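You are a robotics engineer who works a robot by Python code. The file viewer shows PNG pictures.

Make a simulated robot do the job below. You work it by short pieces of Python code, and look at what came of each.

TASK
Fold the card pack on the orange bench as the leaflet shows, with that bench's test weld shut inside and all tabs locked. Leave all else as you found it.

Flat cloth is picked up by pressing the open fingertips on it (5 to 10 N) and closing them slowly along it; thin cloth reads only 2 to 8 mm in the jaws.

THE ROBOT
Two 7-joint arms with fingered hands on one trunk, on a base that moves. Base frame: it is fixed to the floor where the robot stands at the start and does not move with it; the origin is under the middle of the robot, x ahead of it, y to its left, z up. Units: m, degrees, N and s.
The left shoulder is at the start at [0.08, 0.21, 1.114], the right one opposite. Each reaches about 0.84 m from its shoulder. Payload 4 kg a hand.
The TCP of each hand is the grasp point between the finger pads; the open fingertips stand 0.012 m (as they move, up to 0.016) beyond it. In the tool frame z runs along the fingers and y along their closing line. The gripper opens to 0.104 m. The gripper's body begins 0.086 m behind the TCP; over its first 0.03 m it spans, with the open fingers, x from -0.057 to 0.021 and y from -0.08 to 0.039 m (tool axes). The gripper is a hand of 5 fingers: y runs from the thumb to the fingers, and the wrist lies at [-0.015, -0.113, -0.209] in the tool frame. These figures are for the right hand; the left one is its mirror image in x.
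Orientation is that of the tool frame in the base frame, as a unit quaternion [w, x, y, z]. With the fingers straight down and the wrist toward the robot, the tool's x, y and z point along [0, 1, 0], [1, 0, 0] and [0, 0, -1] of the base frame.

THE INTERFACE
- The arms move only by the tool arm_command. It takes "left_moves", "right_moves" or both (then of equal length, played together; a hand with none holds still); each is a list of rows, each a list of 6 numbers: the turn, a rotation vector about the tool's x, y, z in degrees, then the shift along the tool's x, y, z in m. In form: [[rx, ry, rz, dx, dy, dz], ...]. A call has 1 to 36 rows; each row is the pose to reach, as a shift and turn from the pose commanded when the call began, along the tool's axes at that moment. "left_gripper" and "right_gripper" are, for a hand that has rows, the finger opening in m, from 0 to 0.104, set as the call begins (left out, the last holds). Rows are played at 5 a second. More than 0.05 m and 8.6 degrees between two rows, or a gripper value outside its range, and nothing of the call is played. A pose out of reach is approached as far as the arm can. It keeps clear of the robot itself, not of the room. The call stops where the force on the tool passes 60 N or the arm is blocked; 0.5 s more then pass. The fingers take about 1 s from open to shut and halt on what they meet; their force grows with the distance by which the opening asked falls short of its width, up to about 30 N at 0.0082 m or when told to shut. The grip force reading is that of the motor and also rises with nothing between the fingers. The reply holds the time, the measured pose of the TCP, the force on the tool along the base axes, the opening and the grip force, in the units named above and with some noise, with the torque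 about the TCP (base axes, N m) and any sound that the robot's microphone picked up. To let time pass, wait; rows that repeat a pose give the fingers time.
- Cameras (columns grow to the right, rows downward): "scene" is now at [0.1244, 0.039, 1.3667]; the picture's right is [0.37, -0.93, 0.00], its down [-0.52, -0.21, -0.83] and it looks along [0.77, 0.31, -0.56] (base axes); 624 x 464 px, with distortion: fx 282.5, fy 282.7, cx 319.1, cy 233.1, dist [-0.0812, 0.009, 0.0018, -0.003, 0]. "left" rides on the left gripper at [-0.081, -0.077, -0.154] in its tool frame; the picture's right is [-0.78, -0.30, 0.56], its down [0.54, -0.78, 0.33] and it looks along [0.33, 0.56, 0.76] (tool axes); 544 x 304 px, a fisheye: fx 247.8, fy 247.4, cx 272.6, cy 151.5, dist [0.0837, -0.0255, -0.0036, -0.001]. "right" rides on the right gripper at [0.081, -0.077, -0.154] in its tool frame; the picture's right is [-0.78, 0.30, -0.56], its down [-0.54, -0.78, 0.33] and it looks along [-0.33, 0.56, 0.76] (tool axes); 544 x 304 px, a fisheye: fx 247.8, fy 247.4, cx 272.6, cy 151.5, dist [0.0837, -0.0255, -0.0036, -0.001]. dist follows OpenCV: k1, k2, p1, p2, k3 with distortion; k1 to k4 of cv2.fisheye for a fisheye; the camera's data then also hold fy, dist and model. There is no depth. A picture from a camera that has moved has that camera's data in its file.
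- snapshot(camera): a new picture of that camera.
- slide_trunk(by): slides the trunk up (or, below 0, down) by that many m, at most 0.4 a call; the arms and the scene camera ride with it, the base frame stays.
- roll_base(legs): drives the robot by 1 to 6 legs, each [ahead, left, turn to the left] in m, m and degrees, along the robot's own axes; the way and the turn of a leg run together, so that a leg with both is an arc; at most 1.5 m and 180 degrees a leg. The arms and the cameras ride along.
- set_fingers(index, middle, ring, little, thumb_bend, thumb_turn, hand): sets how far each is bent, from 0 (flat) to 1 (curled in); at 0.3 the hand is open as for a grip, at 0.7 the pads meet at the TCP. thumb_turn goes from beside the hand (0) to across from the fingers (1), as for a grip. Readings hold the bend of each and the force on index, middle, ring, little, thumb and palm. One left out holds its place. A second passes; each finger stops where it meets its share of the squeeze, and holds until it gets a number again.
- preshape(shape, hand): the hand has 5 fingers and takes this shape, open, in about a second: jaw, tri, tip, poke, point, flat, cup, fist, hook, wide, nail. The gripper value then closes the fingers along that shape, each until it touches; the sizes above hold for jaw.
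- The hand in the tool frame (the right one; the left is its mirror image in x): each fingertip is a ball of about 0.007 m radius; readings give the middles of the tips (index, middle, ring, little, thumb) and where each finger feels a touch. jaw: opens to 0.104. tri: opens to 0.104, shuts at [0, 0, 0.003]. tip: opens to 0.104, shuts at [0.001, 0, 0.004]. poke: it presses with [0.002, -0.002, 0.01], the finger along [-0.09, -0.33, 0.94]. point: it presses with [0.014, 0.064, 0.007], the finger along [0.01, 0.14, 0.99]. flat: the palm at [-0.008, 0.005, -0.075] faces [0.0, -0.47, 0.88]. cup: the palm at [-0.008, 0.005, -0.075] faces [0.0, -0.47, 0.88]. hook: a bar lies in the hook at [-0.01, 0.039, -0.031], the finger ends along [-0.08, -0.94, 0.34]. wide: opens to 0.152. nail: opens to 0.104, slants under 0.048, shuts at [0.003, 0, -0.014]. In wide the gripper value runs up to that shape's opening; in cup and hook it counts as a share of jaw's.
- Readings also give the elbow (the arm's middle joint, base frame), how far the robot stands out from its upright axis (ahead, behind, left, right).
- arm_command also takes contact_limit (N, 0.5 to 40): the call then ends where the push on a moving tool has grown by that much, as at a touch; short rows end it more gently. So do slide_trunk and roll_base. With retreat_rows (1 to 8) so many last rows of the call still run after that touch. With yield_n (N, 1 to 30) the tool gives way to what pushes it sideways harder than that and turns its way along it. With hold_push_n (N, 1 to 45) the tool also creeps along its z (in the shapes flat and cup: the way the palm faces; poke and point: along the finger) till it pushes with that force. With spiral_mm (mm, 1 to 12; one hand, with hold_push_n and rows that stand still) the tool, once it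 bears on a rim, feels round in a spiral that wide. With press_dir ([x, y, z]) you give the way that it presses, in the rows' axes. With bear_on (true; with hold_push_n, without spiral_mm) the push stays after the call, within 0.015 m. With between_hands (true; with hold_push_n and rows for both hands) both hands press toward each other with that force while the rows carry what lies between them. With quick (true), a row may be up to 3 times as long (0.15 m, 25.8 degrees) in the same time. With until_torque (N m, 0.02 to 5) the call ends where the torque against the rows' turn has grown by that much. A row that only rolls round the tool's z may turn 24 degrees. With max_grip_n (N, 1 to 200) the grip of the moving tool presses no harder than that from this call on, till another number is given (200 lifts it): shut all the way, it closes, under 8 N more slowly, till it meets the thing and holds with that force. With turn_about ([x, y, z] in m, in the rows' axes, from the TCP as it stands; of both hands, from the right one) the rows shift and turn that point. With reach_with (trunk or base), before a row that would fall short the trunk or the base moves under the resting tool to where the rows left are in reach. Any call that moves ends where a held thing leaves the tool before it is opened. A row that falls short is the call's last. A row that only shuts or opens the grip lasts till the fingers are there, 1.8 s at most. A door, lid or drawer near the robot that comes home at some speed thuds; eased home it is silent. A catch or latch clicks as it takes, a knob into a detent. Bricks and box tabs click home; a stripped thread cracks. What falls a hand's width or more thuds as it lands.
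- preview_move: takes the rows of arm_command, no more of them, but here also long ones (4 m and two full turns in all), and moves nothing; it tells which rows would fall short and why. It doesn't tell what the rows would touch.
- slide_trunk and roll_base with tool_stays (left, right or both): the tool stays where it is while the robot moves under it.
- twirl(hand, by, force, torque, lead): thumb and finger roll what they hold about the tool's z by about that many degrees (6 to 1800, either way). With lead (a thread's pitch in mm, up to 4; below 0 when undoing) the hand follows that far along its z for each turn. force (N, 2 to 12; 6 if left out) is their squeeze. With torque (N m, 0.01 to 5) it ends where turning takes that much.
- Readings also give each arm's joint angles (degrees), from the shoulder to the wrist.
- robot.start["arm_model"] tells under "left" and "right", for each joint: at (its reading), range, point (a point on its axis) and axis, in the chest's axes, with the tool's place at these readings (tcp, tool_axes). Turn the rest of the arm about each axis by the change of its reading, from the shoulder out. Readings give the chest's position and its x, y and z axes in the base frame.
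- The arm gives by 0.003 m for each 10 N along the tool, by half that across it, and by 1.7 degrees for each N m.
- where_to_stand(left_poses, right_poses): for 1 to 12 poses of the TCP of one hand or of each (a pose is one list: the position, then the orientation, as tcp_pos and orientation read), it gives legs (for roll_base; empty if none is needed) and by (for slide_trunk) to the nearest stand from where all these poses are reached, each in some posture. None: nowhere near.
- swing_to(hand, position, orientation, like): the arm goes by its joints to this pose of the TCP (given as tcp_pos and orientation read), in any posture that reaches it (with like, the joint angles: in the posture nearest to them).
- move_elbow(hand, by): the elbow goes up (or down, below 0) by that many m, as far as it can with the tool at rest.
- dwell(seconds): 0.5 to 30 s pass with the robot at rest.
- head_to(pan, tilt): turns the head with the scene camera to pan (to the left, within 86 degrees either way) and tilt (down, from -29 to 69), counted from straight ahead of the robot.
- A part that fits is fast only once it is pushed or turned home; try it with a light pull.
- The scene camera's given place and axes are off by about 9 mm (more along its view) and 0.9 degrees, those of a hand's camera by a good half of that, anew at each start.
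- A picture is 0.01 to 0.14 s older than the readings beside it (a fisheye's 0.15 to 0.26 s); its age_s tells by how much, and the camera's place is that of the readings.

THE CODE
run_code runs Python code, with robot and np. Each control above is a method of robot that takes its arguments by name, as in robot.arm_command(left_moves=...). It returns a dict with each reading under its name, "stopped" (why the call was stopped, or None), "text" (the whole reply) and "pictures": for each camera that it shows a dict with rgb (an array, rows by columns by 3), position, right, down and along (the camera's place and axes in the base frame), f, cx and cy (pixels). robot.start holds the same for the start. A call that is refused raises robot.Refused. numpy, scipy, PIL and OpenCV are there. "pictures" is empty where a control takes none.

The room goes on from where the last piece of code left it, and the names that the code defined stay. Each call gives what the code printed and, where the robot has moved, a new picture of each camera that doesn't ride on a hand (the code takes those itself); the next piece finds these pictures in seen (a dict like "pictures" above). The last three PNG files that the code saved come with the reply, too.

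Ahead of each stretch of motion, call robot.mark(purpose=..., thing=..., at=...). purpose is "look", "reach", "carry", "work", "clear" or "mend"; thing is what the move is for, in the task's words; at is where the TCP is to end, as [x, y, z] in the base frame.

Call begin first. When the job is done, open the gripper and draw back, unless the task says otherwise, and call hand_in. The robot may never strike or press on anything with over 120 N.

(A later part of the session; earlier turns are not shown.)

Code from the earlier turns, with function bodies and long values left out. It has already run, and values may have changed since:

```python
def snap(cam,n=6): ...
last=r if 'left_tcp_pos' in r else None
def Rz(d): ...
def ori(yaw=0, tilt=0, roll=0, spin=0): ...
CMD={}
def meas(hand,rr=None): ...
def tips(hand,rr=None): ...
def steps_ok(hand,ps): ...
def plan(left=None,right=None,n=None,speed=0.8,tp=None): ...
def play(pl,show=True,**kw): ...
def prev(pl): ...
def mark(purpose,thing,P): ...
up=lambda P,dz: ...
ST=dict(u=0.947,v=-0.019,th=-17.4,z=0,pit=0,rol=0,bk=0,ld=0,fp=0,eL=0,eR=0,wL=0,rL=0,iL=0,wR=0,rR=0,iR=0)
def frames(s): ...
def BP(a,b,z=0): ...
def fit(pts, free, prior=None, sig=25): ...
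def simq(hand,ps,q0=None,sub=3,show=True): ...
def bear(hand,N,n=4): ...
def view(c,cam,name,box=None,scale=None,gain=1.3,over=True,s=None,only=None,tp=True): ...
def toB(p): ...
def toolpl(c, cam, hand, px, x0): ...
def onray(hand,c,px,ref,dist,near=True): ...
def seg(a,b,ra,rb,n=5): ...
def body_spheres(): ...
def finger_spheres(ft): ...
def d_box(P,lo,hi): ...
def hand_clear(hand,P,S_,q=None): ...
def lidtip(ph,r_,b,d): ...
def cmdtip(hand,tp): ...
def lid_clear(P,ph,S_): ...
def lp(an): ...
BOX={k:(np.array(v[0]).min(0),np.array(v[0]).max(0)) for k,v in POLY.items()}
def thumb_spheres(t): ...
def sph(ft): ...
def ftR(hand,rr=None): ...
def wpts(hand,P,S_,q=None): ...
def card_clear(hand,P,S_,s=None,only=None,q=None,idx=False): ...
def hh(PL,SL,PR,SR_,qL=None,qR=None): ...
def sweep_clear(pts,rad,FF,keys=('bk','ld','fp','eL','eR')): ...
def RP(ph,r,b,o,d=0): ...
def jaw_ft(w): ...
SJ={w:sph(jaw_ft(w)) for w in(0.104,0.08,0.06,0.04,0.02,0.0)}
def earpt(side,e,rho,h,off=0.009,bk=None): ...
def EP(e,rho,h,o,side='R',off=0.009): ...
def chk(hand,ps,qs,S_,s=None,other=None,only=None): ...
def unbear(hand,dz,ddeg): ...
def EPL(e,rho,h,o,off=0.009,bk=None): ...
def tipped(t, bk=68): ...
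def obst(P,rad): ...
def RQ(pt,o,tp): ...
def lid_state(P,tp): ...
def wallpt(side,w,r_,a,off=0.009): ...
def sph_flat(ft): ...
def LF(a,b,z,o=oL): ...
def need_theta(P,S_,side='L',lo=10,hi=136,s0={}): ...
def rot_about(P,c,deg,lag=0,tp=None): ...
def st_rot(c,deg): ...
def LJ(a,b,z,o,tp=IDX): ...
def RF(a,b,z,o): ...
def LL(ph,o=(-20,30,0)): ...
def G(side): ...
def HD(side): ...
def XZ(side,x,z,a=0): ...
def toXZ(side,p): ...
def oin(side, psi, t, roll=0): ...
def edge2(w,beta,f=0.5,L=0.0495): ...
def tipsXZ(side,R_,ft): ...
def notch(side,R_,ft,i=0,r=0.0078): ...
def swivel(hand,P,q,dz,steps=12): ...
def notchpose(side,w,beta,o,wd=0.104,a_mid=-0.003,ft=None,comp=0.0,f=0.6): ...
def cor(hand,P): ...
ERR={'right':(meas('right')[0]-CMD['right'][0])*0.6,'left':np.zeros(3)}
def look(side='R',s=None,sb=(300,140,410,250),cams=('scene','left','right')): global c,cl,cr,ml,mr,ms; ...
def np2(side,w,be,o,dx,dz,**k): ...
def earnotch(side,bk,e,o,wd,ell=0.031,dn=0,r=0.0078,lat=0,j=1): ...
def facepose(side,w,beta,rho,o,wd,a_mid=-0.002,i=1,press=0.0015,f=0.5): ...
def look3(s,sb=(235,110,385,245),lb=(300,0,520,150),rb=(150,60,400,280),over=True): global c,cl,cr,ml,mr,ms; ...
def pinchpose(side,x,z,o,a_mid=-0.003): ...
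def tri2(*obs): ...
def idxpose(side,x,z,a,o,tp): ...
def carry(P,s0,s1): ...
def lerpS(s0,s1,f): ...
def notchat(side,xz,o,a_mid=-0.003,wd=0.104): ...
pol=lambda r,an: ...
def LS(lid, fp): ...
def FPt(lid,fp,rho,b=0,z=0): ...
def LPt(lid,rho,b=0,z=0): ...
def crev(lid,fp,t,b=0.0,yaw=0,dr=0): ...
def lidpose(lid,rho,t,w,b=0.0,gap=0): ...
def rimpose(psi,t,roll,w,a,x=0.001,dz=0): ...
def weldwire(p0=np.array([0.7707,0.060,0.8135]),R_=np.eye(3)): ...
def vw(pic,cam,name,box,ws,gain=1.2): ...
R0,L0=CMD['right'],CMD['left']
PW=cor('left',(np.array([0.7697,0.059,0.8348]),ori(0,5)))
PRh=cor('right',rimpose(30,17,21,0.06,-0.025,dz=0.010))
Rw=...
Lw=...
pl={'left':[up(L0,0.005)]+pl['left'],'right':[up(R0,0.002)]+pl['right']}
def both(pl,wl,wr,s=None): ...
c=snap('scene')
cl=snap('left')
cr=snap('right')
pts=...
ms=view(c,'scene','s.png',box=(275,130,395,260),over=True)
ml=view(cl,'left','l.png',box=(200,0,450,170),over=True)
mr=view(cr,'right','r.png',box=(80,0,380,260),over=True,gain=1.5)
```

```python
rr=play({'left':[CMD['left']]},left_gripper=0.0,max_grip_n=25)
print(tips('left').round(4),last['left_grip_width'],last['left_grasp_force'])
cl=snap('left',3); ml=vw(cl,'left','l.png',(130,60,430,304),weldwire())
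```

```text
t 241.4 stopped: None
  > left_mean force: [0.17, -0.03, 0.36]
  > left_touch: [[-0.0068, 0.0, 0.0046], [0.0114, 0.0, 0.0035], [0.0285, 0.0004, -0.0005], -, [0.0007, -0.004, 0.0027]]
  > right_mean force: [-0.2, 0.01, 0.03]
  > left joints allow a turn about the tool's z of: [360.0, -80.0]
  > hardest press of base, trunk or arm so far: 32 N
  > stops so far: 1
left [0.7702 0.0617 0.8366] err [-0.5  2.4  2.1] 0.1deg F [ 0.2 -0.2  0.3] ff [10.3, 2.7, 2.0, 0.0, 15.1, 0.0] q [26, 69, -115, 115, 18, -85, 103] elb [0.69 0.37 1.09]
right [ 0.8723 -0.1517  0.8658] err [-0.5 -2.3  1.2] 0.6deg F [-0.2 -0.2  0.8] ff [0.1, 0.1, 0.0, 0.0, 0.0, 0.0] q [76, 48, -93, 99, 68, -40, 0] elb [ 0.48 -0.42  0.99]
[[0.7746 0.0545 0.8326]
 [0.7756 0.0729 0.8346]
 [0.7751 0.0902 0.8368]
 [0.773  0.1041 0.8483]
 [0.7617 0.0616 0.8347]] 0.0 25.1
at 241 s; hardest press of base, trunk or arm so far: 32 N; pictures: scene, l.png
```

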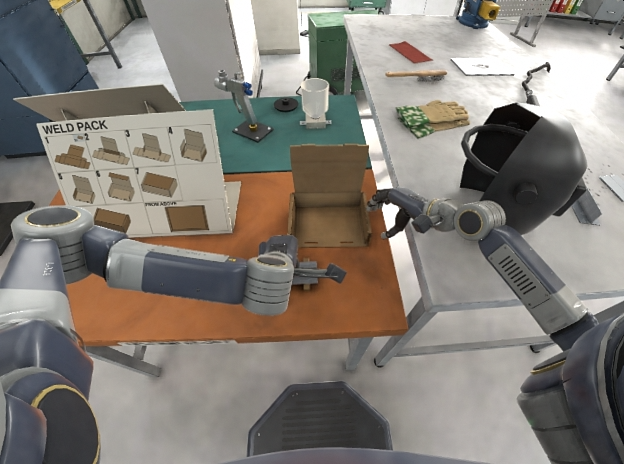

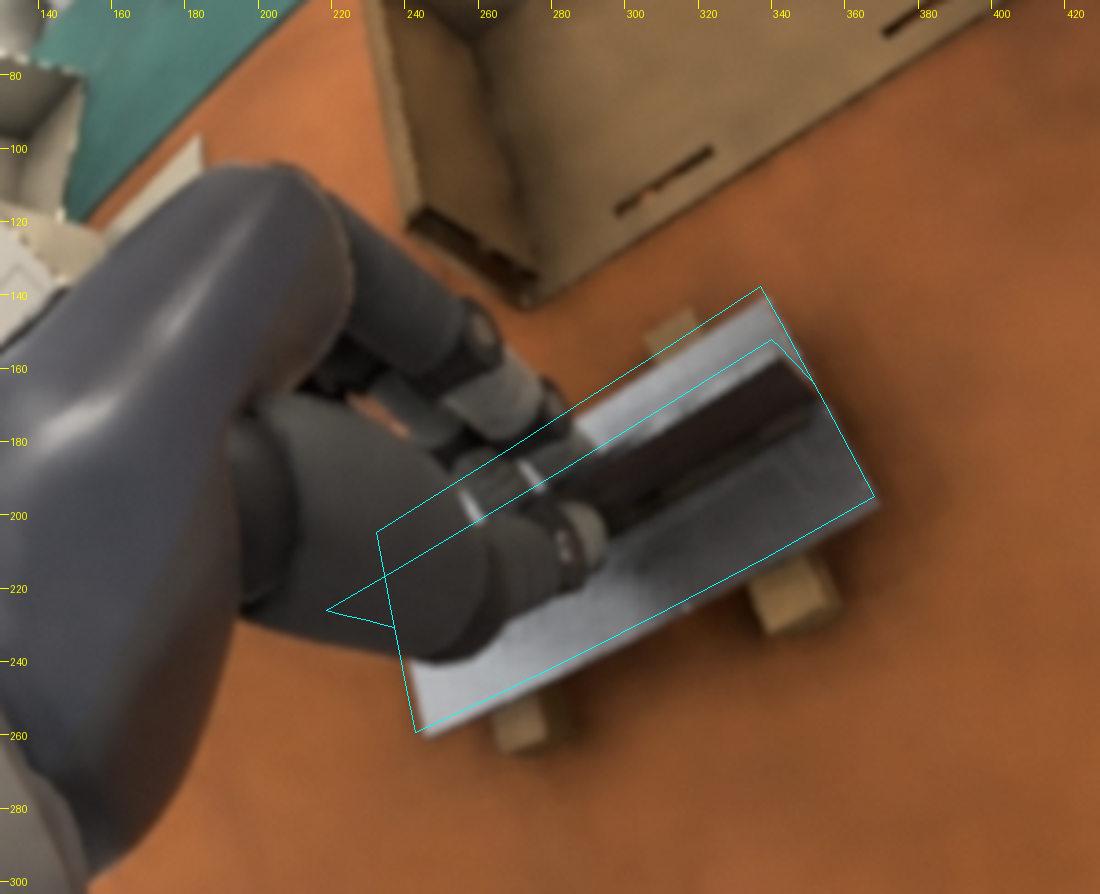

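```python
L0=CMD['left']; M0=meas('left'); off=L0[0]-M0[0]
Rb=Rz(ST['th'])@L0[1]
PB=(np.r_[BP(0.006,0.0,0)[:2],M0[0][2]-0.0112]+off*np.array([1,0.5,1]),Rb)
Lw=[(L0[0]+[0.001,-0.004,0.013],L0[1]),(np.array([0.795,-0.012,L0[0][2]+0.020]),Rb),(np.array([0.85,-0.034,L0[0][2]+0.014]),Rb),(PB[0]+[-0.004,0,0.010],Rb),PB]
pl=plan(left=Lw,n=13); print(len(pl['left']))
wp=np.concatenate(weldwire(np.array([0.7690,0.061,0.8135]))); wp=np.r_[wp,wp[:24]-[0,0,0.003]]
qL=simq('left',pl['left'],show=False); WELD_IN_PLACE=False
for P,q in zip(pl['left'],qL):
    x=(wp-L0[0])@L0[1]@P[1].T+P[0]; F=frames(ST)
    dw={k:round(float(d_box((x-F[k][0])@F[k][1],[*BOX[k][0],-0.002],[*BOX[k][1],0]).min()),4) for k in('base','wL','iL','iR','bk')}
    cc=card_clear('left',P,SJ[0],None,None,q); k=min(cc,key=cc.get)
    print(P[0].round(3),dw,k,cc[k],hh(P,SJ[0],CMD['right'],SJ[0.06],q,np.array(last['right_joint angles'])),q.round().astype(int).tolist())
```

```text
13
[0.771 0.057 0.846] {'base': 0.0533, 'wL': 0.0494, 'iL': 0.054, 'iR': 0.1298, 'bk': 0.1841} wL 0.0346 0.1221 [26, 70, -113, 115, 20, -86, 102]
[0.774 0.045 0.85 ] {'base': 0.053, 'wL': 0.0469, 'iL': 0.0501, 'iR': 0.1177, 'bk': 0.1814} wL 0.0356 0.1106 [23, 70, -111, 114, 21, -87, 101]
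[0.779 0.024 0.853] {'base': 0.0498, 'wL': 0.0409, 'iL': 0.0446, 'iR': 0.097, 'bk': 0.1761} rL 0.0393 0.0909 [19, 70, -109, 111, 23, -87, 101]
[0.787 0.003 0.854] {'base': 0.045, 'wL': 0.0328, 'iL': 0.0369, 'iR': 0.0745, 'bk': 0.1688} rL 0.043 0.0695 [15, 70, -106, 107, 24, -88, 100]
[ 0.795 -0.012  0.854] {'base': 0.0394, 'wL': 0.0292, 'iL': 0.0285, 'iR': 0.0571, 'bk': 0.1602} rL 0.0455 0.053 [12, 70, -104, 104, 25, -87, 99]
[ 0.809 -0.022  0.854] {'base': 0.0319, 'wL': 0.0285, 'iL': 0.0223, 'iR': 0.0431, 'bk': 0.1461} iL 0.0417 0.0383 [10, 70, -103, 100, 26, -85, 98]
[ 0.828 -0.03   0.851] {'base': 0.0281, 'wL': 0.0342, 'iL': 0.0252, 'iR': 0.0338, 'bk': 0.1268} iL 0.0392 0.0249 [9, 71, -102, 96, 27, -82, 96]
[ 0.848 -0.034  0.849] {'base': 0.0254, 'wL': 0.0378, 'iL': 0.0288, 'iR': 0.0302, 'bk': 0.107} base 0.0354 0.0194 [8, 71, -101, 91, 28, -79, 94]
[ 0.867 -0.035  0.846] {'base': 0.0228, 'wL': 0.0383, 'iL': 0.0293, 'iR': 0.0297, 'bk': 0.0873} base 0.0324 0.023 [7, 71, -100, 87, 29, -77, 91]
[ 0.889 -0.036  0.843] {'base': 0.0195, 'wL': 0.0384, 'iL': 0.0294, 'iR': 0.0296, 'bk': 0.066} base 0.0292 0.0332 [7, 72, -100, 83, 30, -73, 89]
[ 0.907 -0.036  0.838] {'base': 0.0147, 'wL': 0.0383, 'iL': 0.0293, 'iR': 0.0297, 'bk': 0.0475} base 0.0243 0.0427 [6, 72, -99, 79, 30, -70, 87]
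[ 0.916 -0.036  0.832] {'base': 0.0085, 'wL': 0.0381, 'iL': 0.0291, 'iR': 0.0299, 'bk': 0.0379} base 0.0181 0.0363 [5, 71, -99, 76, 30, -68, 86]
[ 0.919 -0.036  0.823] {'base': -0.0001, 'wL': 0.038, 'iL': 0.029, 'iR': 0.03, 'bk': 0.0346} base 0.0095 0.0312 [5, 71, -100, 74, 30, -67, 86]
at 241 s; hardest press of base, trunk or arm so far: 32 N; pictures: none, as the robot has not moved
```

```python
PB=(np.r_[BP(0.006,0.005,0)[:2],M0[0][2]-0.0108]+off*np.array([1,0.5,1]),Rb)
Lw=[(L0[0]+[0.001,-0.004,0.013],L0[1]),(np.array([0.793,-0.011,L0[0][2]+0.020]),Rb),(np.array([0.85,-0.029,L0[0][2]+0.014]),Rb),(PB[0]+[-0.004,0,0.010],Rb),up(PB,0.0035)]
pl=plan(left=Lw,n=12); pl['left']+=[up(PB,0.0015),PB]
mark('carry','test weld into the card pack',PB)
rr=play(pl)
c=snap('scene'); cl=snap('left'); cr=snap('right')
ms=view(c,'scene','s.png',box=(240,110,420,310),over=True); ml=view(cl,'left','l.png',box=(130,40,460,304),over=True); mr=view(cr,'right','r.png',box=(80,0,380,260),over=True,gain=1.5)
```

```text
t 244.5 stopped: None
  > left_touch: [[-0.0067, 0.0013, 0.0041], [0.0101, 0.0, 0.0019], [0.0271, -0.0016, -0.0017], -, [0.0001, -0.0022, 0.0032]]
  > left joints allow a turn about the tool's z of: [50.0, -90.0]
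  > hardest press of base, trunk or arm so far: 32 N
  > stops so far: 1
left [ 0.9175 -0.0328  0.8257] err [-1.9 -1.8  2. ] 0.3deg F [0.3 0.5 0. ] ff [15.1, 5.0, 1.8, 0.0, 22.0, 0.0] q [6, 71, -100, 76, 29, -67, 87] elb [0.72 0.27 1.1 ]
right [ 0.8722 -0.152   0.8658] err [-0.6 -2.6  1.2] 0.6deg F [-0.1  0.  -1.3] ff [0.1, 0.0, 0.0, 0.0, 0.0, 0.1] q [76, 48, -93, 98, 68, -40, 0] elb [ 0.47 -0.42  0.99]
at 244 s; hardest press of base, trunk or arm so far: 32 N; pictures: scene, s.png, l.png, r.png
```

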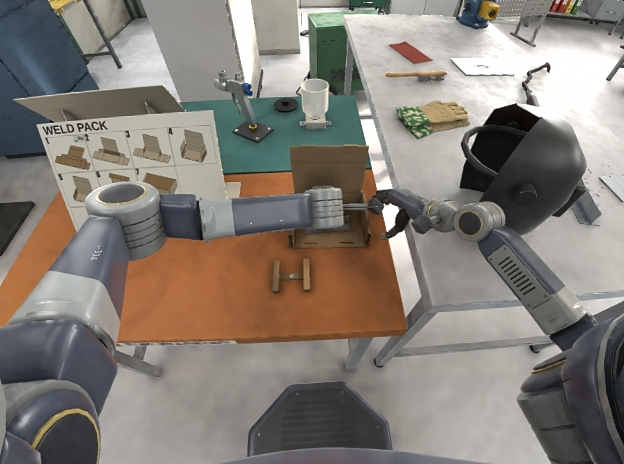

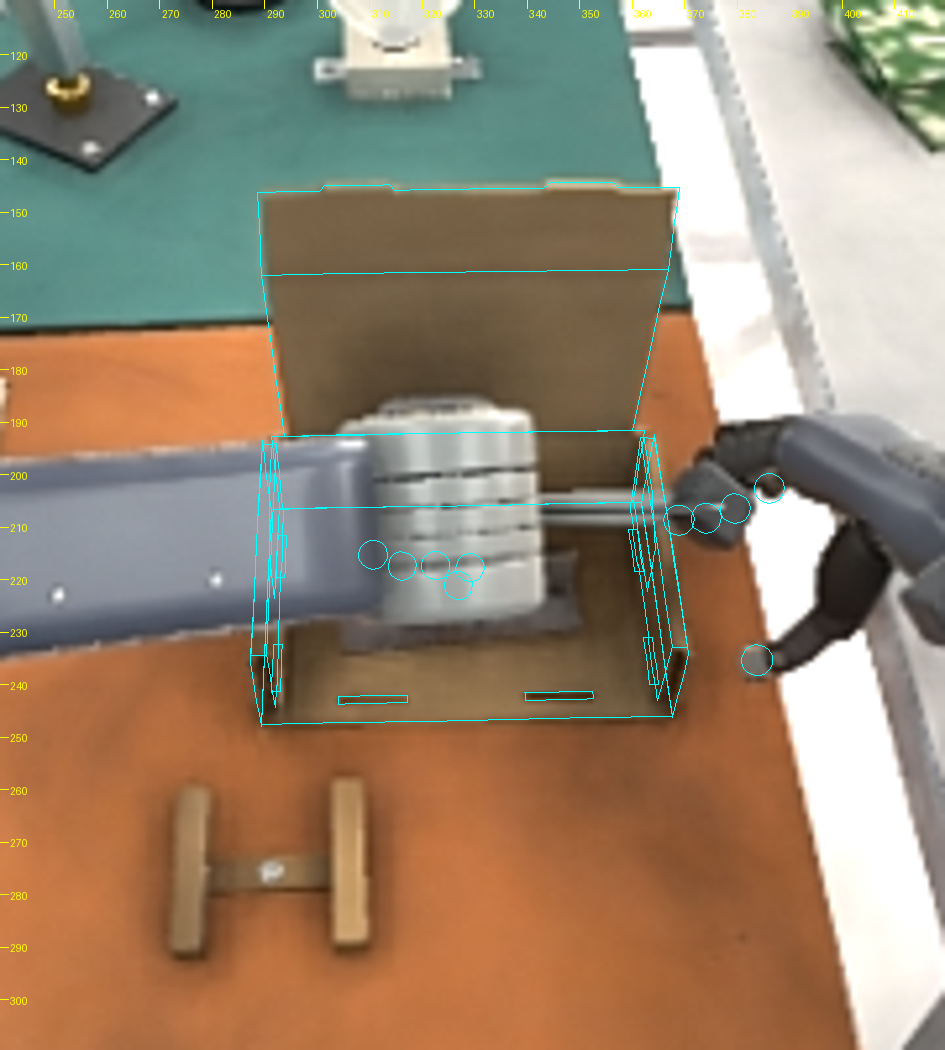

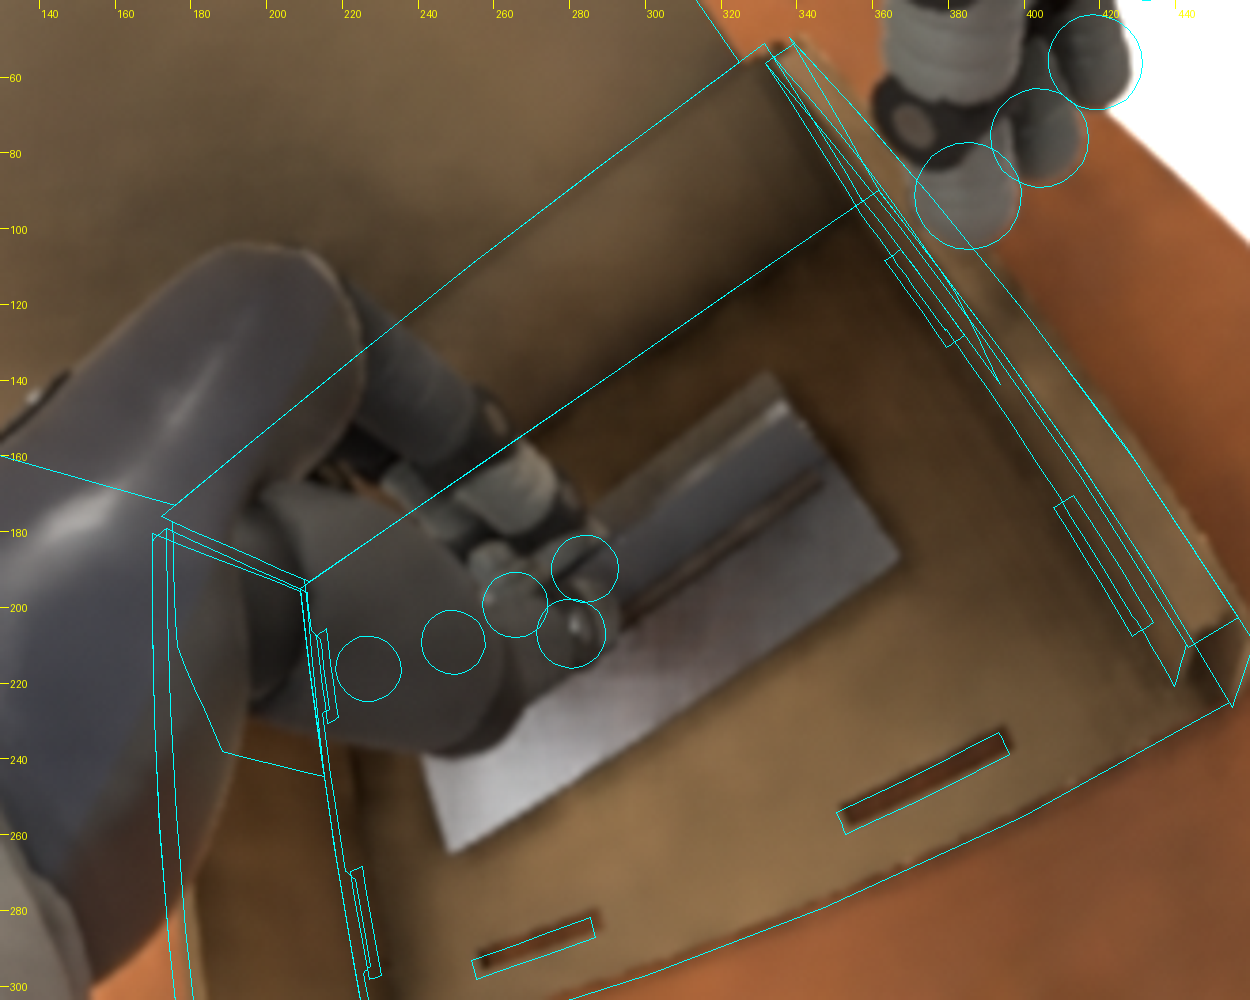

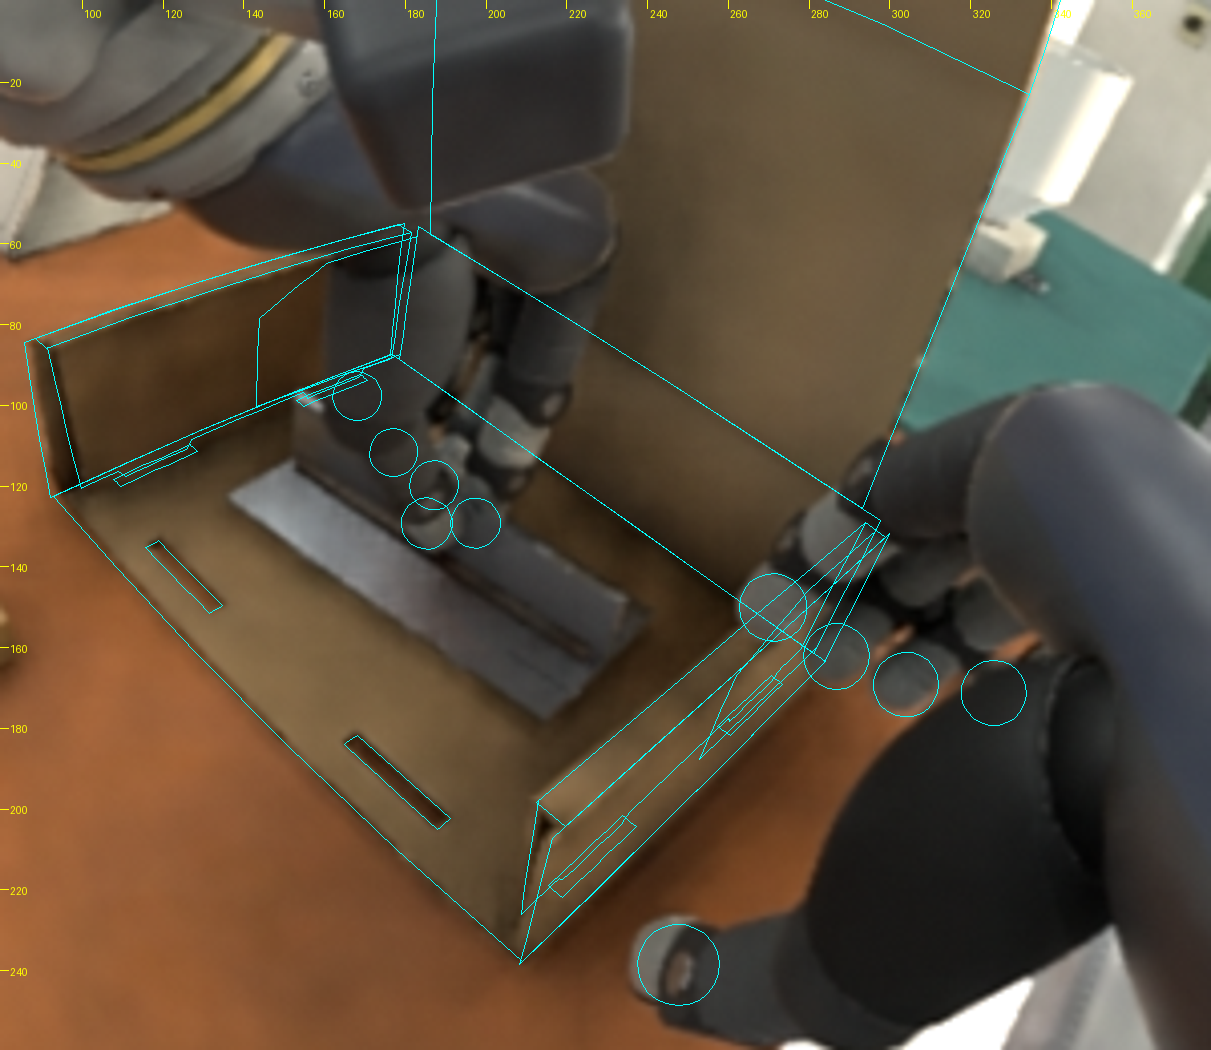

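```python
L0=CMD['left']; R0=CMD['right']; tR=toXZ('R',tips('right')[0]); print(tR)
PR=(R0[0]+XZ('R',0.0,0.0565,-0.012)-XZ('R',*tR),R0[1])
PL=(BP(-0.012,0.004,0.125),ori(ST['th'],4))
pl=plan(left=[(L0[0]+[-0.001,0,0.03],L0[1]),PL],n=5)
pl={'left':pl['left'],'right':[ (R0[0]+(PR[0]-R0[0])*k,R0[1]) for k in (0.25,0.5,0.7,0.87,1)]}
both(pl,0.02,0.06)
mark('clear','test weld',PL)
rr=play({'left':[L0]},left_gripper=0.018,show=False); print(rr['time'],rr['stopped'],rr['left_finger forces'],rr['left_grip_width'])
rr=play(pl)
print(toXZ('R',tips('right')[0]))
c=snap('scene'); cl=snap('left'); cr=snap('right')
ms=view(c,'scene','s.png',box=(240,110,420,310),over=True); ml=view(cl,'left','l.png',box=(130,40,480,304),over=True); mr=view(cr,'right','r.png',box=(80,0,380,260),over=True,gain=1.5)
```

```text
[ 0.0008  0.0722 -0.0058]
0 ('ld', 0.0085) ('bench', 0.0258) | ('rR', 0.0045) ('bench', 0.0396) 0.0739 hh 0.0449 [6, 72, -100, 77, 31, -68, 86] [75, 47, -94, 98, 69, -39, -1]
1 ('ld', 0.0059) ('bench', 0.052) | ('rR', 0.0006) ('bench', 0.0357) 0.0745 hh 0.0569 [7, 75, -98, 79, 34, -71, 84] [76, 46, -94, 98, 69, -39, -2]
2 ('ld', 0.0064) ('bench', 0.078) | ('rR', -0.0026) ('bench', 0.0326) 0.0751 hh 0.0626 [8, 77, -96, 82, 37, -74, 83] [76, 46, -95, 97, 69, -39, -2]
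3 ('ld', 0.0098) ('bench', 0.1037) | ('rR', -0.0052) ('bench', 0.0299) 0.0757 hh 0.0733 [8, 80, -94, 85, 39, -77, 82] [77, 46, -95, 97, 69, -38, -3]
4 ('ld', 0.0122) ('bench', 0.1152) | ('rR', -0.0073) ('bench', 0.0279) 0.0762 hh 0.0804 [8, 81, -93, 86, 41, -79, 82] [77, 46, -95, 97, 69, -38, -3]
245.7 None [0.0, 0.1, 0.1, 0.0, 0.1, 0.0] 0.0194
t 247.2 stopped: None
  > right_touch: [[0.0032, 0.0432, 0.0113], -, -, -, -]
  > left joints allow a turn about the tool's z of: [150.0, -110.0]
  > right joints allow a turn about the tool's z of: [160.0, -170.0]
  > hardest press of base, trunk or arm so far: 32 N
  > stops so far: 1
left [ 0.8989 -0.0309  0.9294] err [-1.9 -0.6  2. ] 0.2deg F [ 0.1 -0.5 -0.1] ff [0.1, 0.0, 0.1, 0.1, 0.0, 0.0] q [8, 81, -92, 87, 40, -80, 82] elb [0.73 0.29 1.14]
right [ 0.8652 -0.1517  0.8539] err [-1.4 -3.2  5. ] 0.6deg F [ 0.4 -1.5  5. ] ff [5.4, 0.0, 0.0, 0.1, 0.1, 0.1] q [78, 46, -96, 98, 68, -38, -3] elb [ 0.47 -0.41  0.98]
[ 0.      0.0613 -0.0114]
at 247 s; hardest press of base, trunk or arm so far: 32 N; pictures: scene, s.png, l.png, r.png
```

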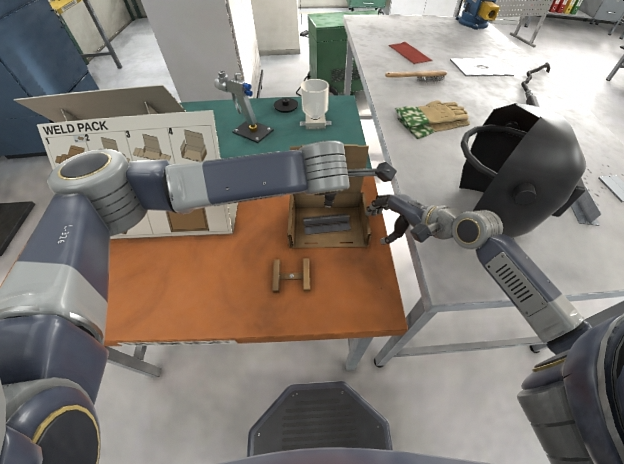

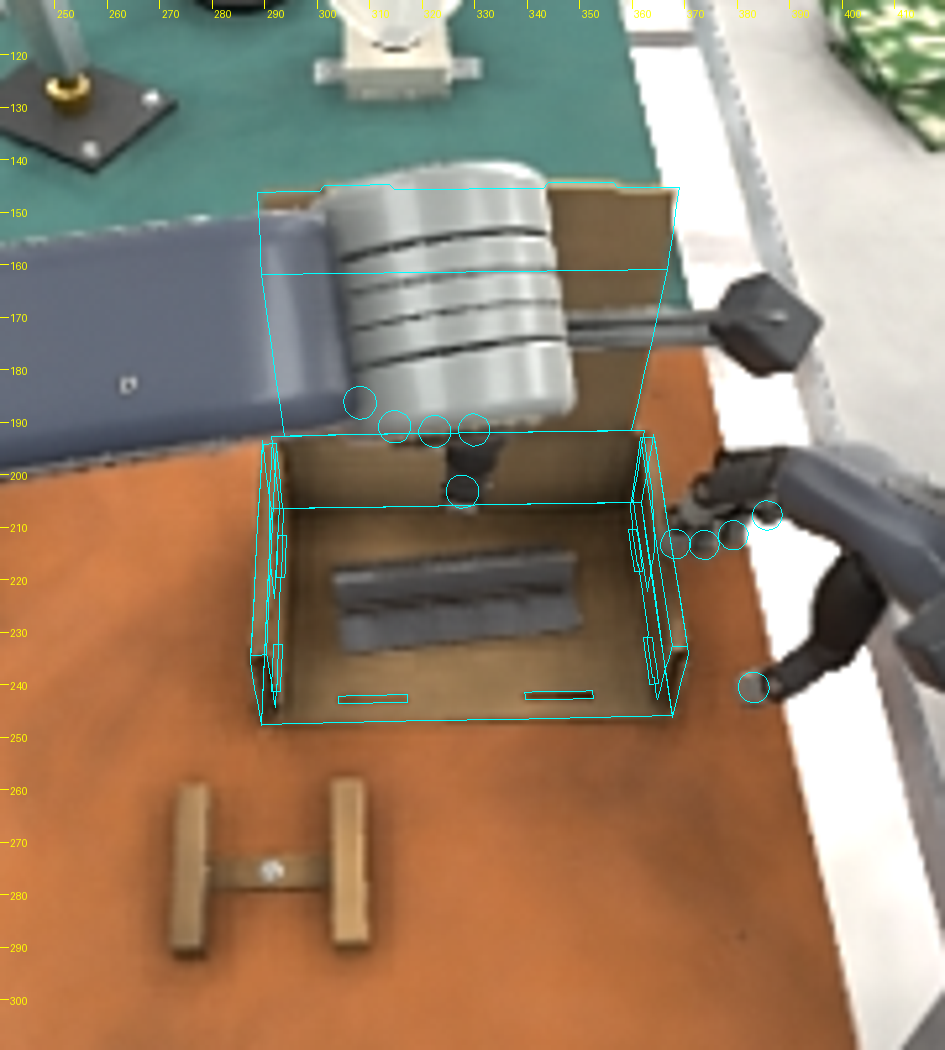

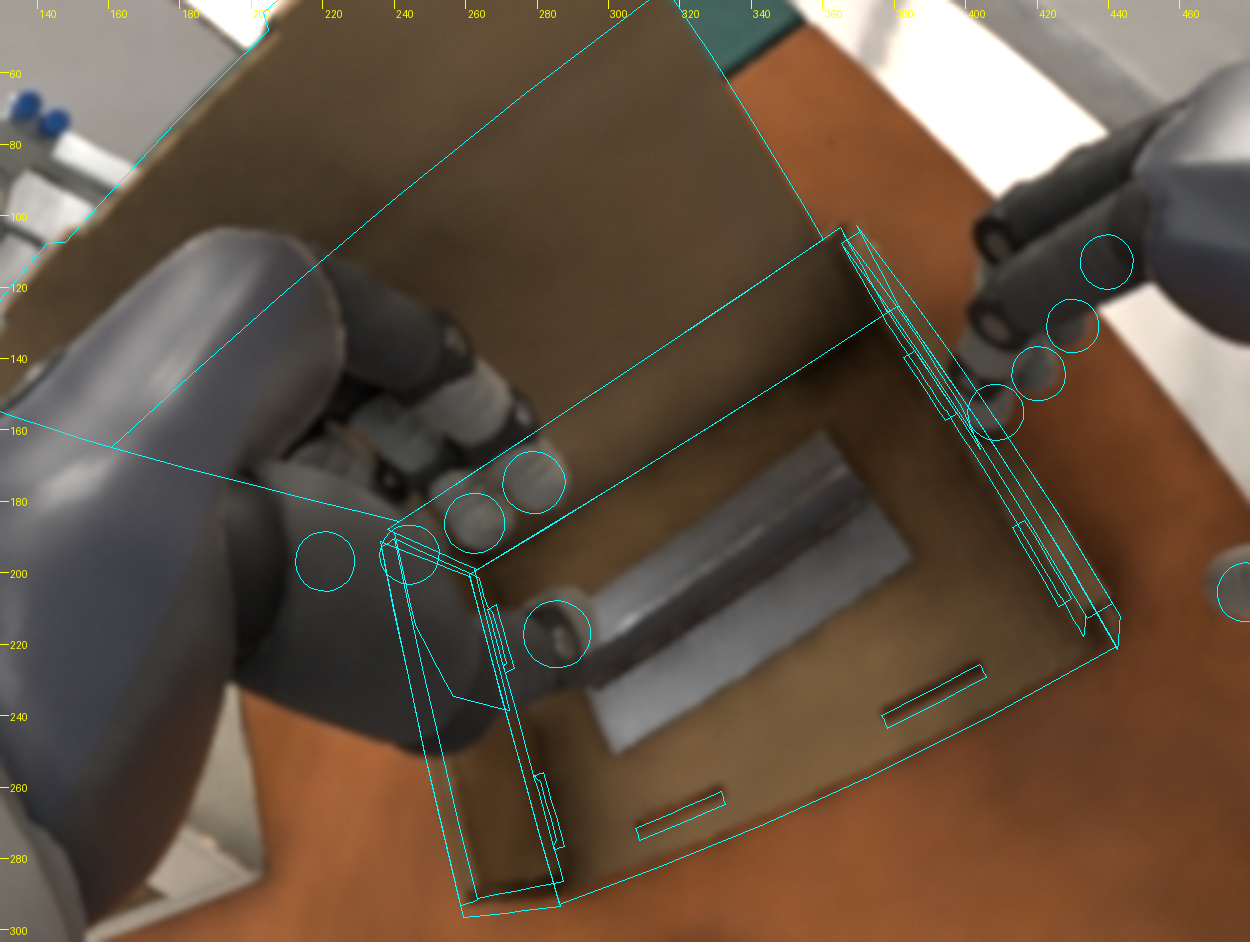

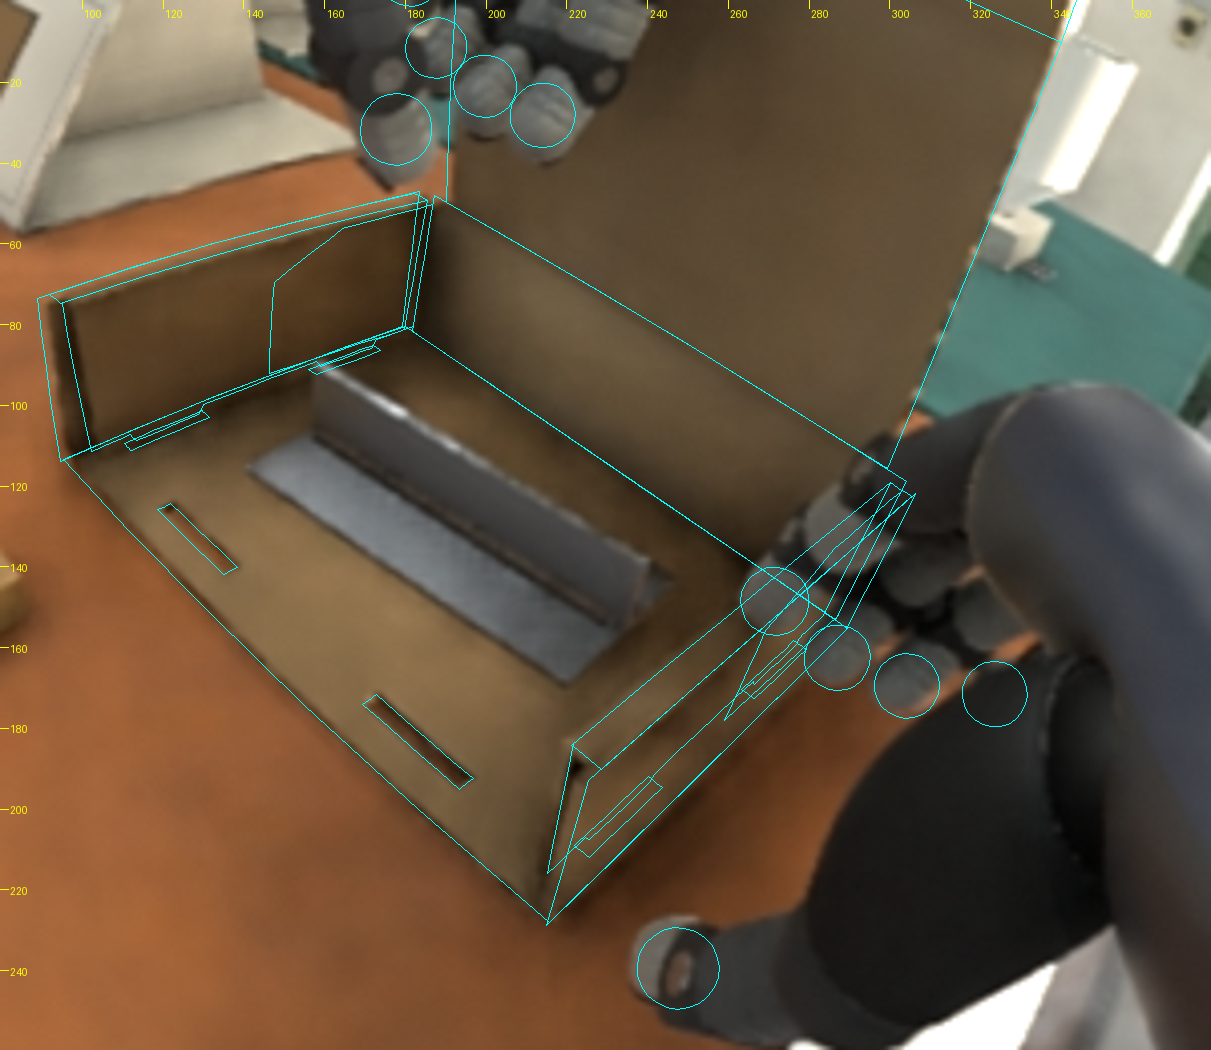

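```python
ERR['left']=np.array([-0.0015,-0.0005,0.0015])
lid0=ST['bk']+ST['ld']-90; print(lid0)
PC=cor('left',crev(lid0,0,0,b=-0.004)); PH=up(PC,0.008)
R0=CMD['right']
Lw=[(BP(-0.008,0.0,0.205),ori(ST['th'],3)),(BP(0.012,-0.003,0.241),ori(ST['th'],1)),PH]
pl=plan(left=Lw,right=[up(R0,-0.0035)],n=7)
both(pl,0.015,0.06)
mark('reach','front flap of the lid',PH)
rr=play(pl,left_gripper=0.001,max_grip_n=8)
print(np.array(last['left_fingertips']),[toB(p).round(4) for p in tips('left')],last['left_grip_width'])
c=snap('scene'); cl=snap('left'); cr=snap('right')
ms=view(c,'scene','s.png',box=(260,100,400,260),over=True); ml=view(cl,'left','l.png',box=(170,60,450,304),over=True); mr=view(cr,'right','r.png',box=(80,0,380,260),over=True,gain=1.5)
```

```text
9.04348600673272
0 ('ld', 0.0113) ('bench', 0.1305) | ('rR', -0.0076) ('bench', 0.0275) 0.0762 hh 0.0915 [8, 82, -91, 86, 42, -80, 81] [77, 45, -95, 97, 69, -38, -3]
1 ('fp', 0.0062) ('bench', 0.1571) | ('rR', -0.0078) ('bench', 0.0269) 0.0762 hh 0.1111 [8, 85, -88, 86, 45, -82, 79] [77, 45, -95, 97, 69, -38, -3]
2 ('fp', 0.0004) ('bench', 0.1824) | ('rR', -0.0072) ('bench', 0.0264) 0.0761 hh 0.1254 [7, 88, -86, 85, 48, -84, 77] [77, 45, -95, 97, 69, -38, -3]
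3 ('fp', 0.0078) ('leaf', 0.1914) | ('rR', -0.0066) ('bench', 0.0258) 0.0761 hh 0.1376 [7, 90, -83, 83, 52, -86, 74] [77, 45, -96, 97, 69, -38, -4]
4 ('fp', 0.0129) ('leaf', 0.1938) | ('rR', -0.0061) ('bench', 0.0252) 0.0761 hh 0.1518 [5, 93, -81, 78, 55, -86, 70] [77, 45, -96, 97, 69, -38, -4]
5 ('fp', 0.0026) ('leaf', 0.1951) | ('rR', -0.0055) ('bench', 0.0246) 0.076 hh 0.1558 [3, 93, -81, 71, 56, -84, 65] [77, 45, -96, 97, 69, -38, -4]
6 ('fp', 0.0061) ('leaf', 0.1955) | ('rR', -0.0052) ('bench', 0.0244) 0.076 hh 0.1582 [2, 92, -81, 68, 56, -82, 63] [77, 45, -96, 97, 69, -38, -4]
t 249.1 stopped: None
  > right_touch: [[0.0045, 0.0422, 0.0111], -, -, -, -]
  > left joints allow a turn about the tool's z of: [110.0, -70.0]
  > right joints allow a turn about the tool's z of: [160.0, -170.0]
  > hardest press of base, trunk or arm so far: 32 N
  > stops so far: 1
left [ 0.9548 -0.0402  1.0407] err [-3.6 -0.8  1.3] 0.3deg F [-0.2  0.5 -0.9] ff [0.0, 0.0, 0.0, 0.0, 0.1, 0.0] q [2, 92, -80, 68, 55, -83, 64] elb [0.74 0.26 1.2 ]
right [ 0.8657 -0.1512  0.8528] err [-1.  -2.8  7.4] 1.0deg F [ 2.1 -1.9 10.7] ff [10.6, 0.0, 0.0, 0.1, 0.1, 0.0] q [79, 45, -96, 98, 69, -38, -4] elb [ 0.46 -0.41  0.98]
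[[-0.0063  0.0039  0.0037]
 [ 0.0113  0.0029  0.0036]
 [ 0.028   0.0035  0.0002]
 [ 0.0425  0.0052 -0.0126]
 [-0.0003 -0.0035  0.0018]] [array([ 0.0462, -0.0107,  0.2346]), array([0.0452, 0.0069, 0.2348]), array([0.0459, 0.0236, 0.2382]), array([0.0476, 0.038 , 0.2511]), array([ 0.0388, -0.0047,  0.2365])] 0.0
at 249 s; hardest press of base, trunk or arm so far: 32 N; pictures: scene, s.png, l.png, r.png
```

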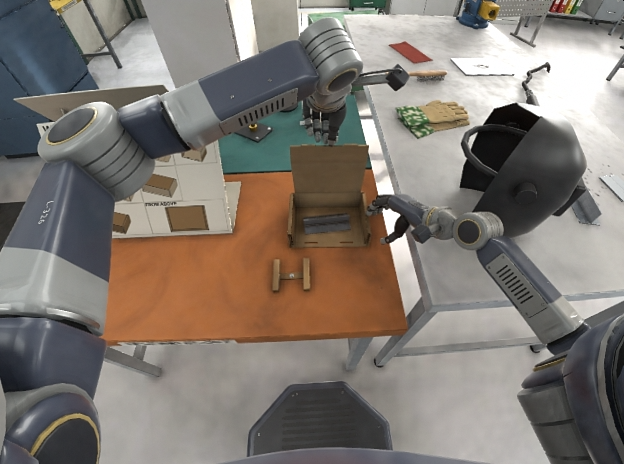

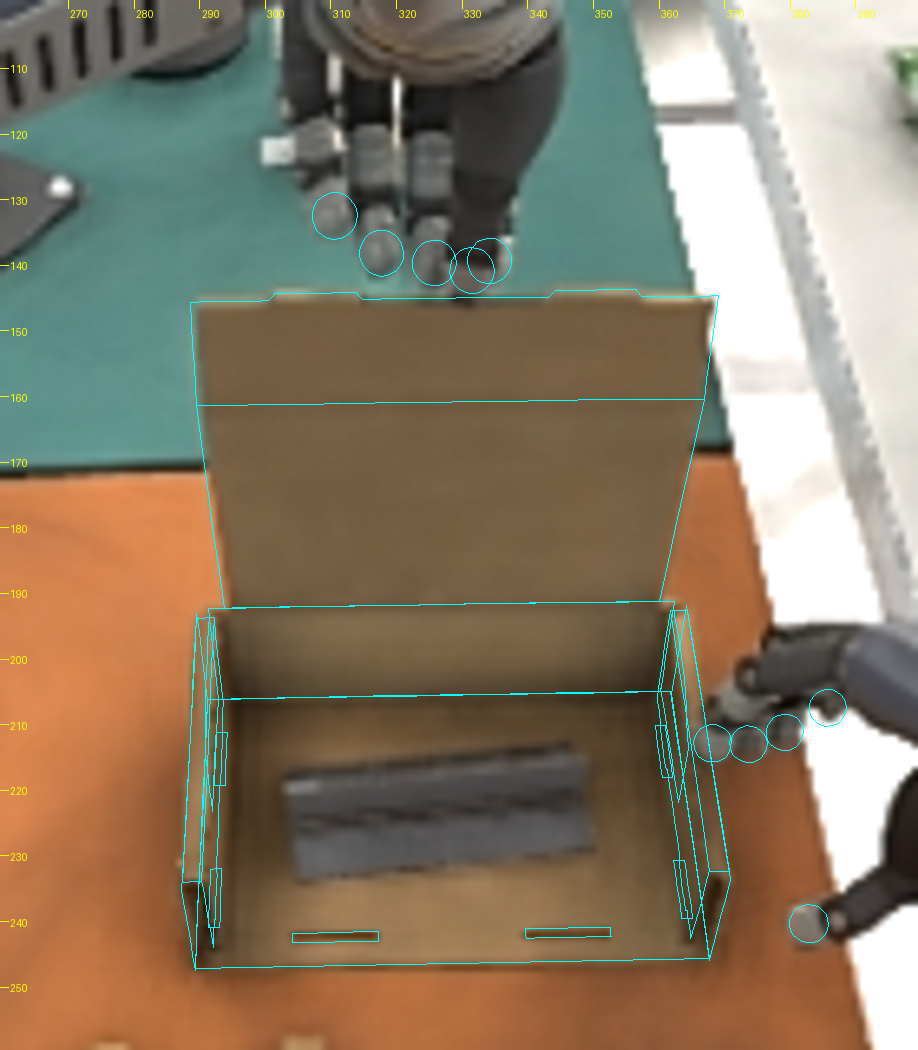

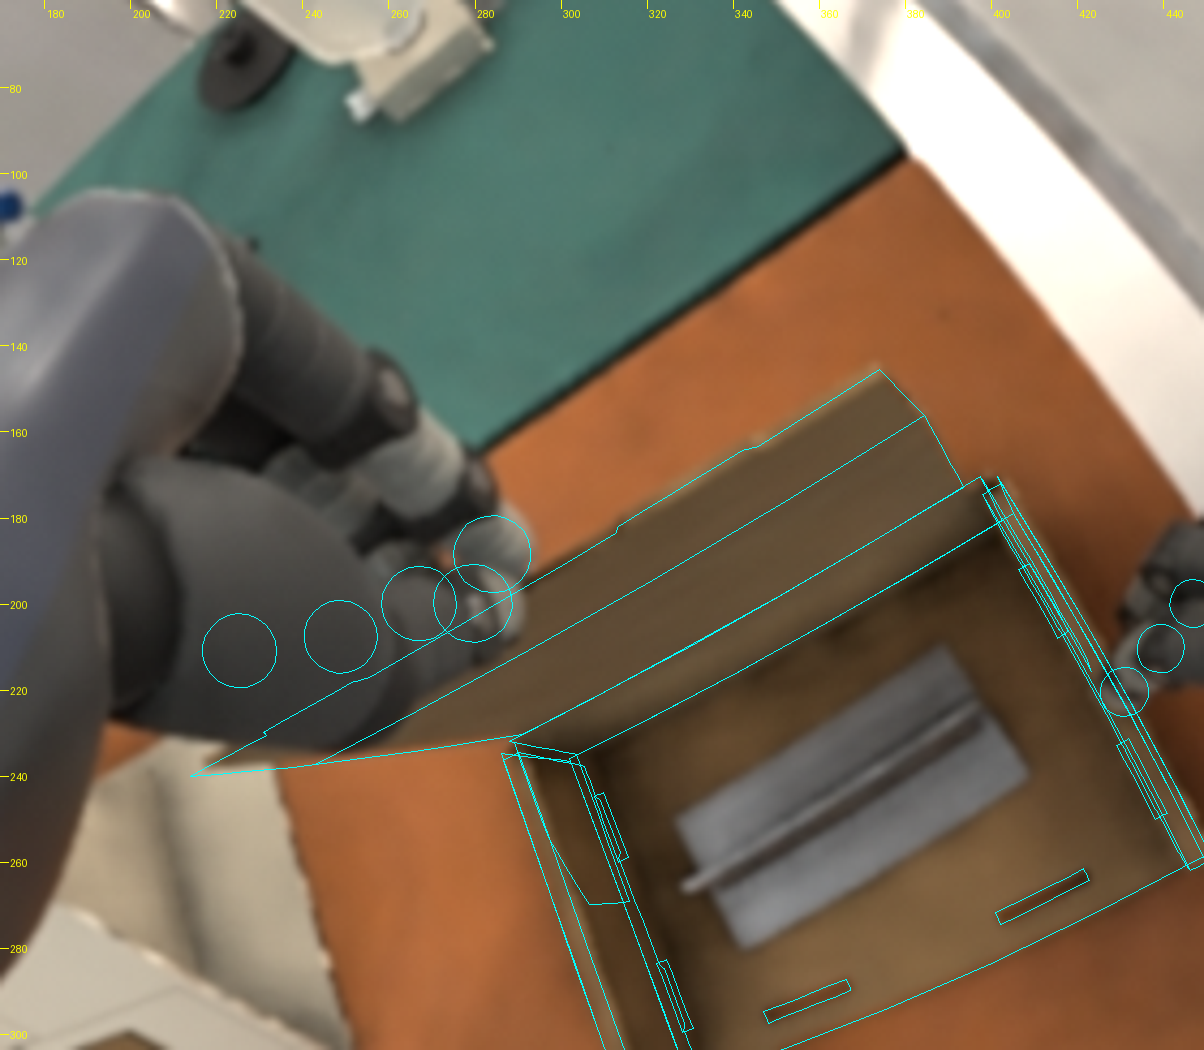

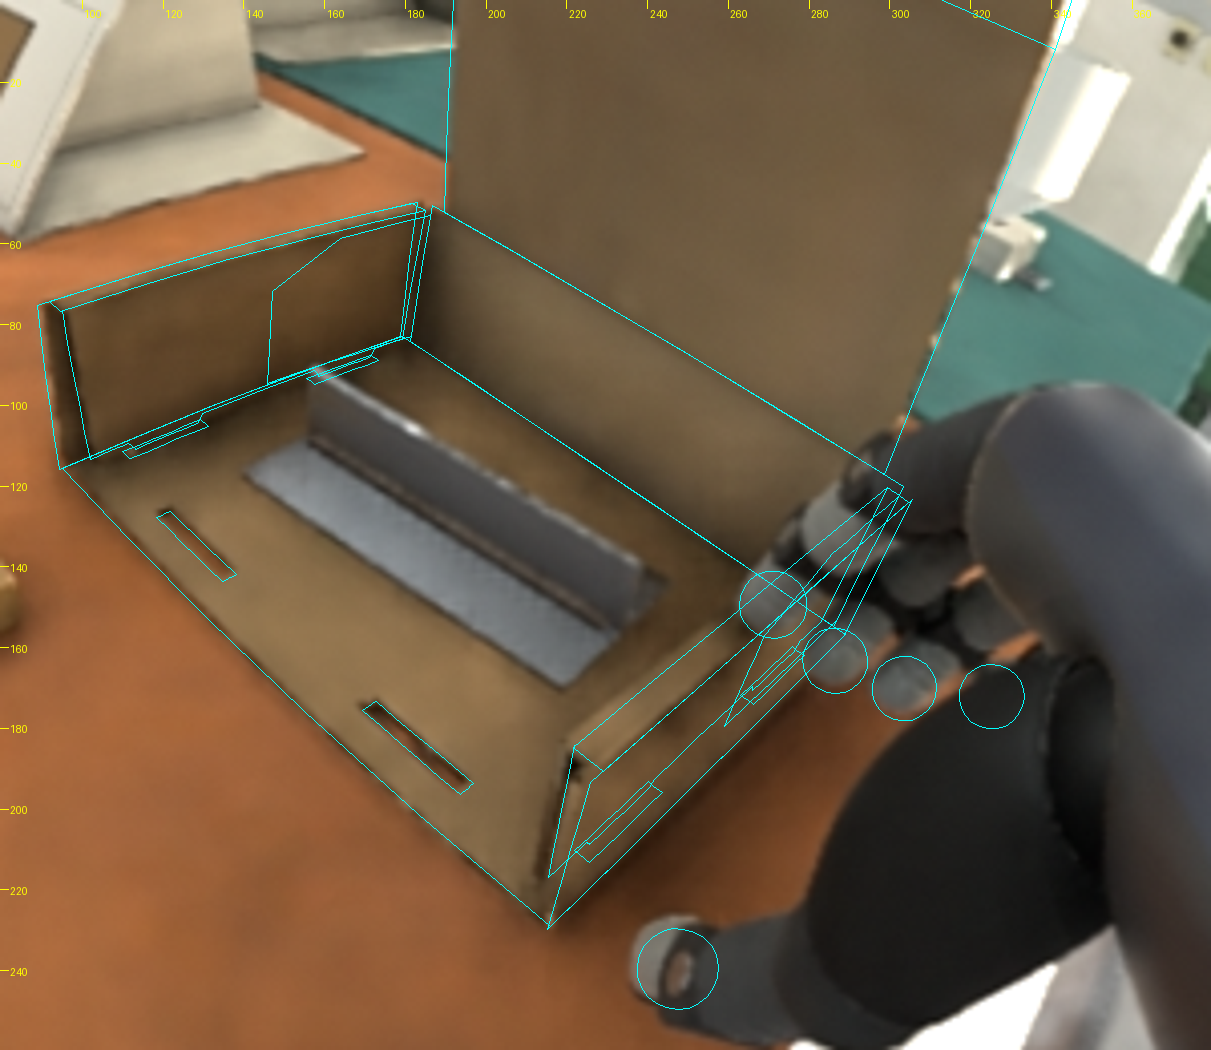

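```python
L0=CMD['left']; ea=BP(1,0,0)-BP(0,0,0); eb=BP(0,1,0)-BP(0,0,0)
print(toB(FPt(lid0,0,0.05,0,-0.001)),toB(meas('left')[0]))
ps=[(L0[0]+ea*0.0017+[0,0,-d],L0[1]) for d in (0.003,0.005,0.007,0.009,0.0105)]
rr=play({'left':ps},contact_limit=1.5)
print(toB(meas('left')[0]).round(4),[toB(p).round(4) for p in tips('left')])
cl=snap('left'); ml=view(cl,'left','l.png',box=(220,120,400,260),over=False)
```

```text
[0.0433 0.     0.2235] [ 0.0423 -0.0044  0.2383]
t 250.6 stopped: stopped in row 4 (left hand): the force on the tool changed by as much as was asked; the commanded pose now lies on the row's line, as far along as the tool got
  > right_touch: [[0.0074, 0.0313, 0.0124], -, -, -, -]
  > left joints allow a turn about the tool's z of: [110.0, -70.0]
  > hardest press of base, trunk or arm so far: 32 N
  > stops so far: 1
  > stopped in row 4 (left hand): the force on the tool changed by as much as was asked; the commanded pose now lies on the row's line, as far along as the tool got
left [ 0.9588 -0.0401  1.0339] err [-1.3 -0.7  5. ] 0.6deg F [-0.4  0.   0.6] ff [0.0, 0.0, 0.1, 0.1, 0.0, 0.0] q [2, 92, -80, 68, 54, -83, 64] elb [0.74 0.26 1.19]
right [ 0.8675 -0.1525  0.854 ] err [ 0.8 -4.1  8.6] 1.5deg F [ 0.6 -1.2  4.1] ff [4.1, 0.1, 0.0, 0.0, 0.0, 0.0] q [79, 45, -96, 98, 69, -38, -4] elb [ 0.46 -0.41  0.97]
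[ 0.0463 -0.0042  0.2315] [array([ 0.0502, -0.0104,  0.2278]), array([0.0492, 0.0072, 0.228 ]), array([0.0457, 0.0237, 0.2318]), array([0.048 , 0.0389, 0.2441]), array([ 0.0415, -0.0042,  0.2286])]
at 251 s; hardest press of base, trunk or arm so far: 32 N; pictures: scene, l.png
```

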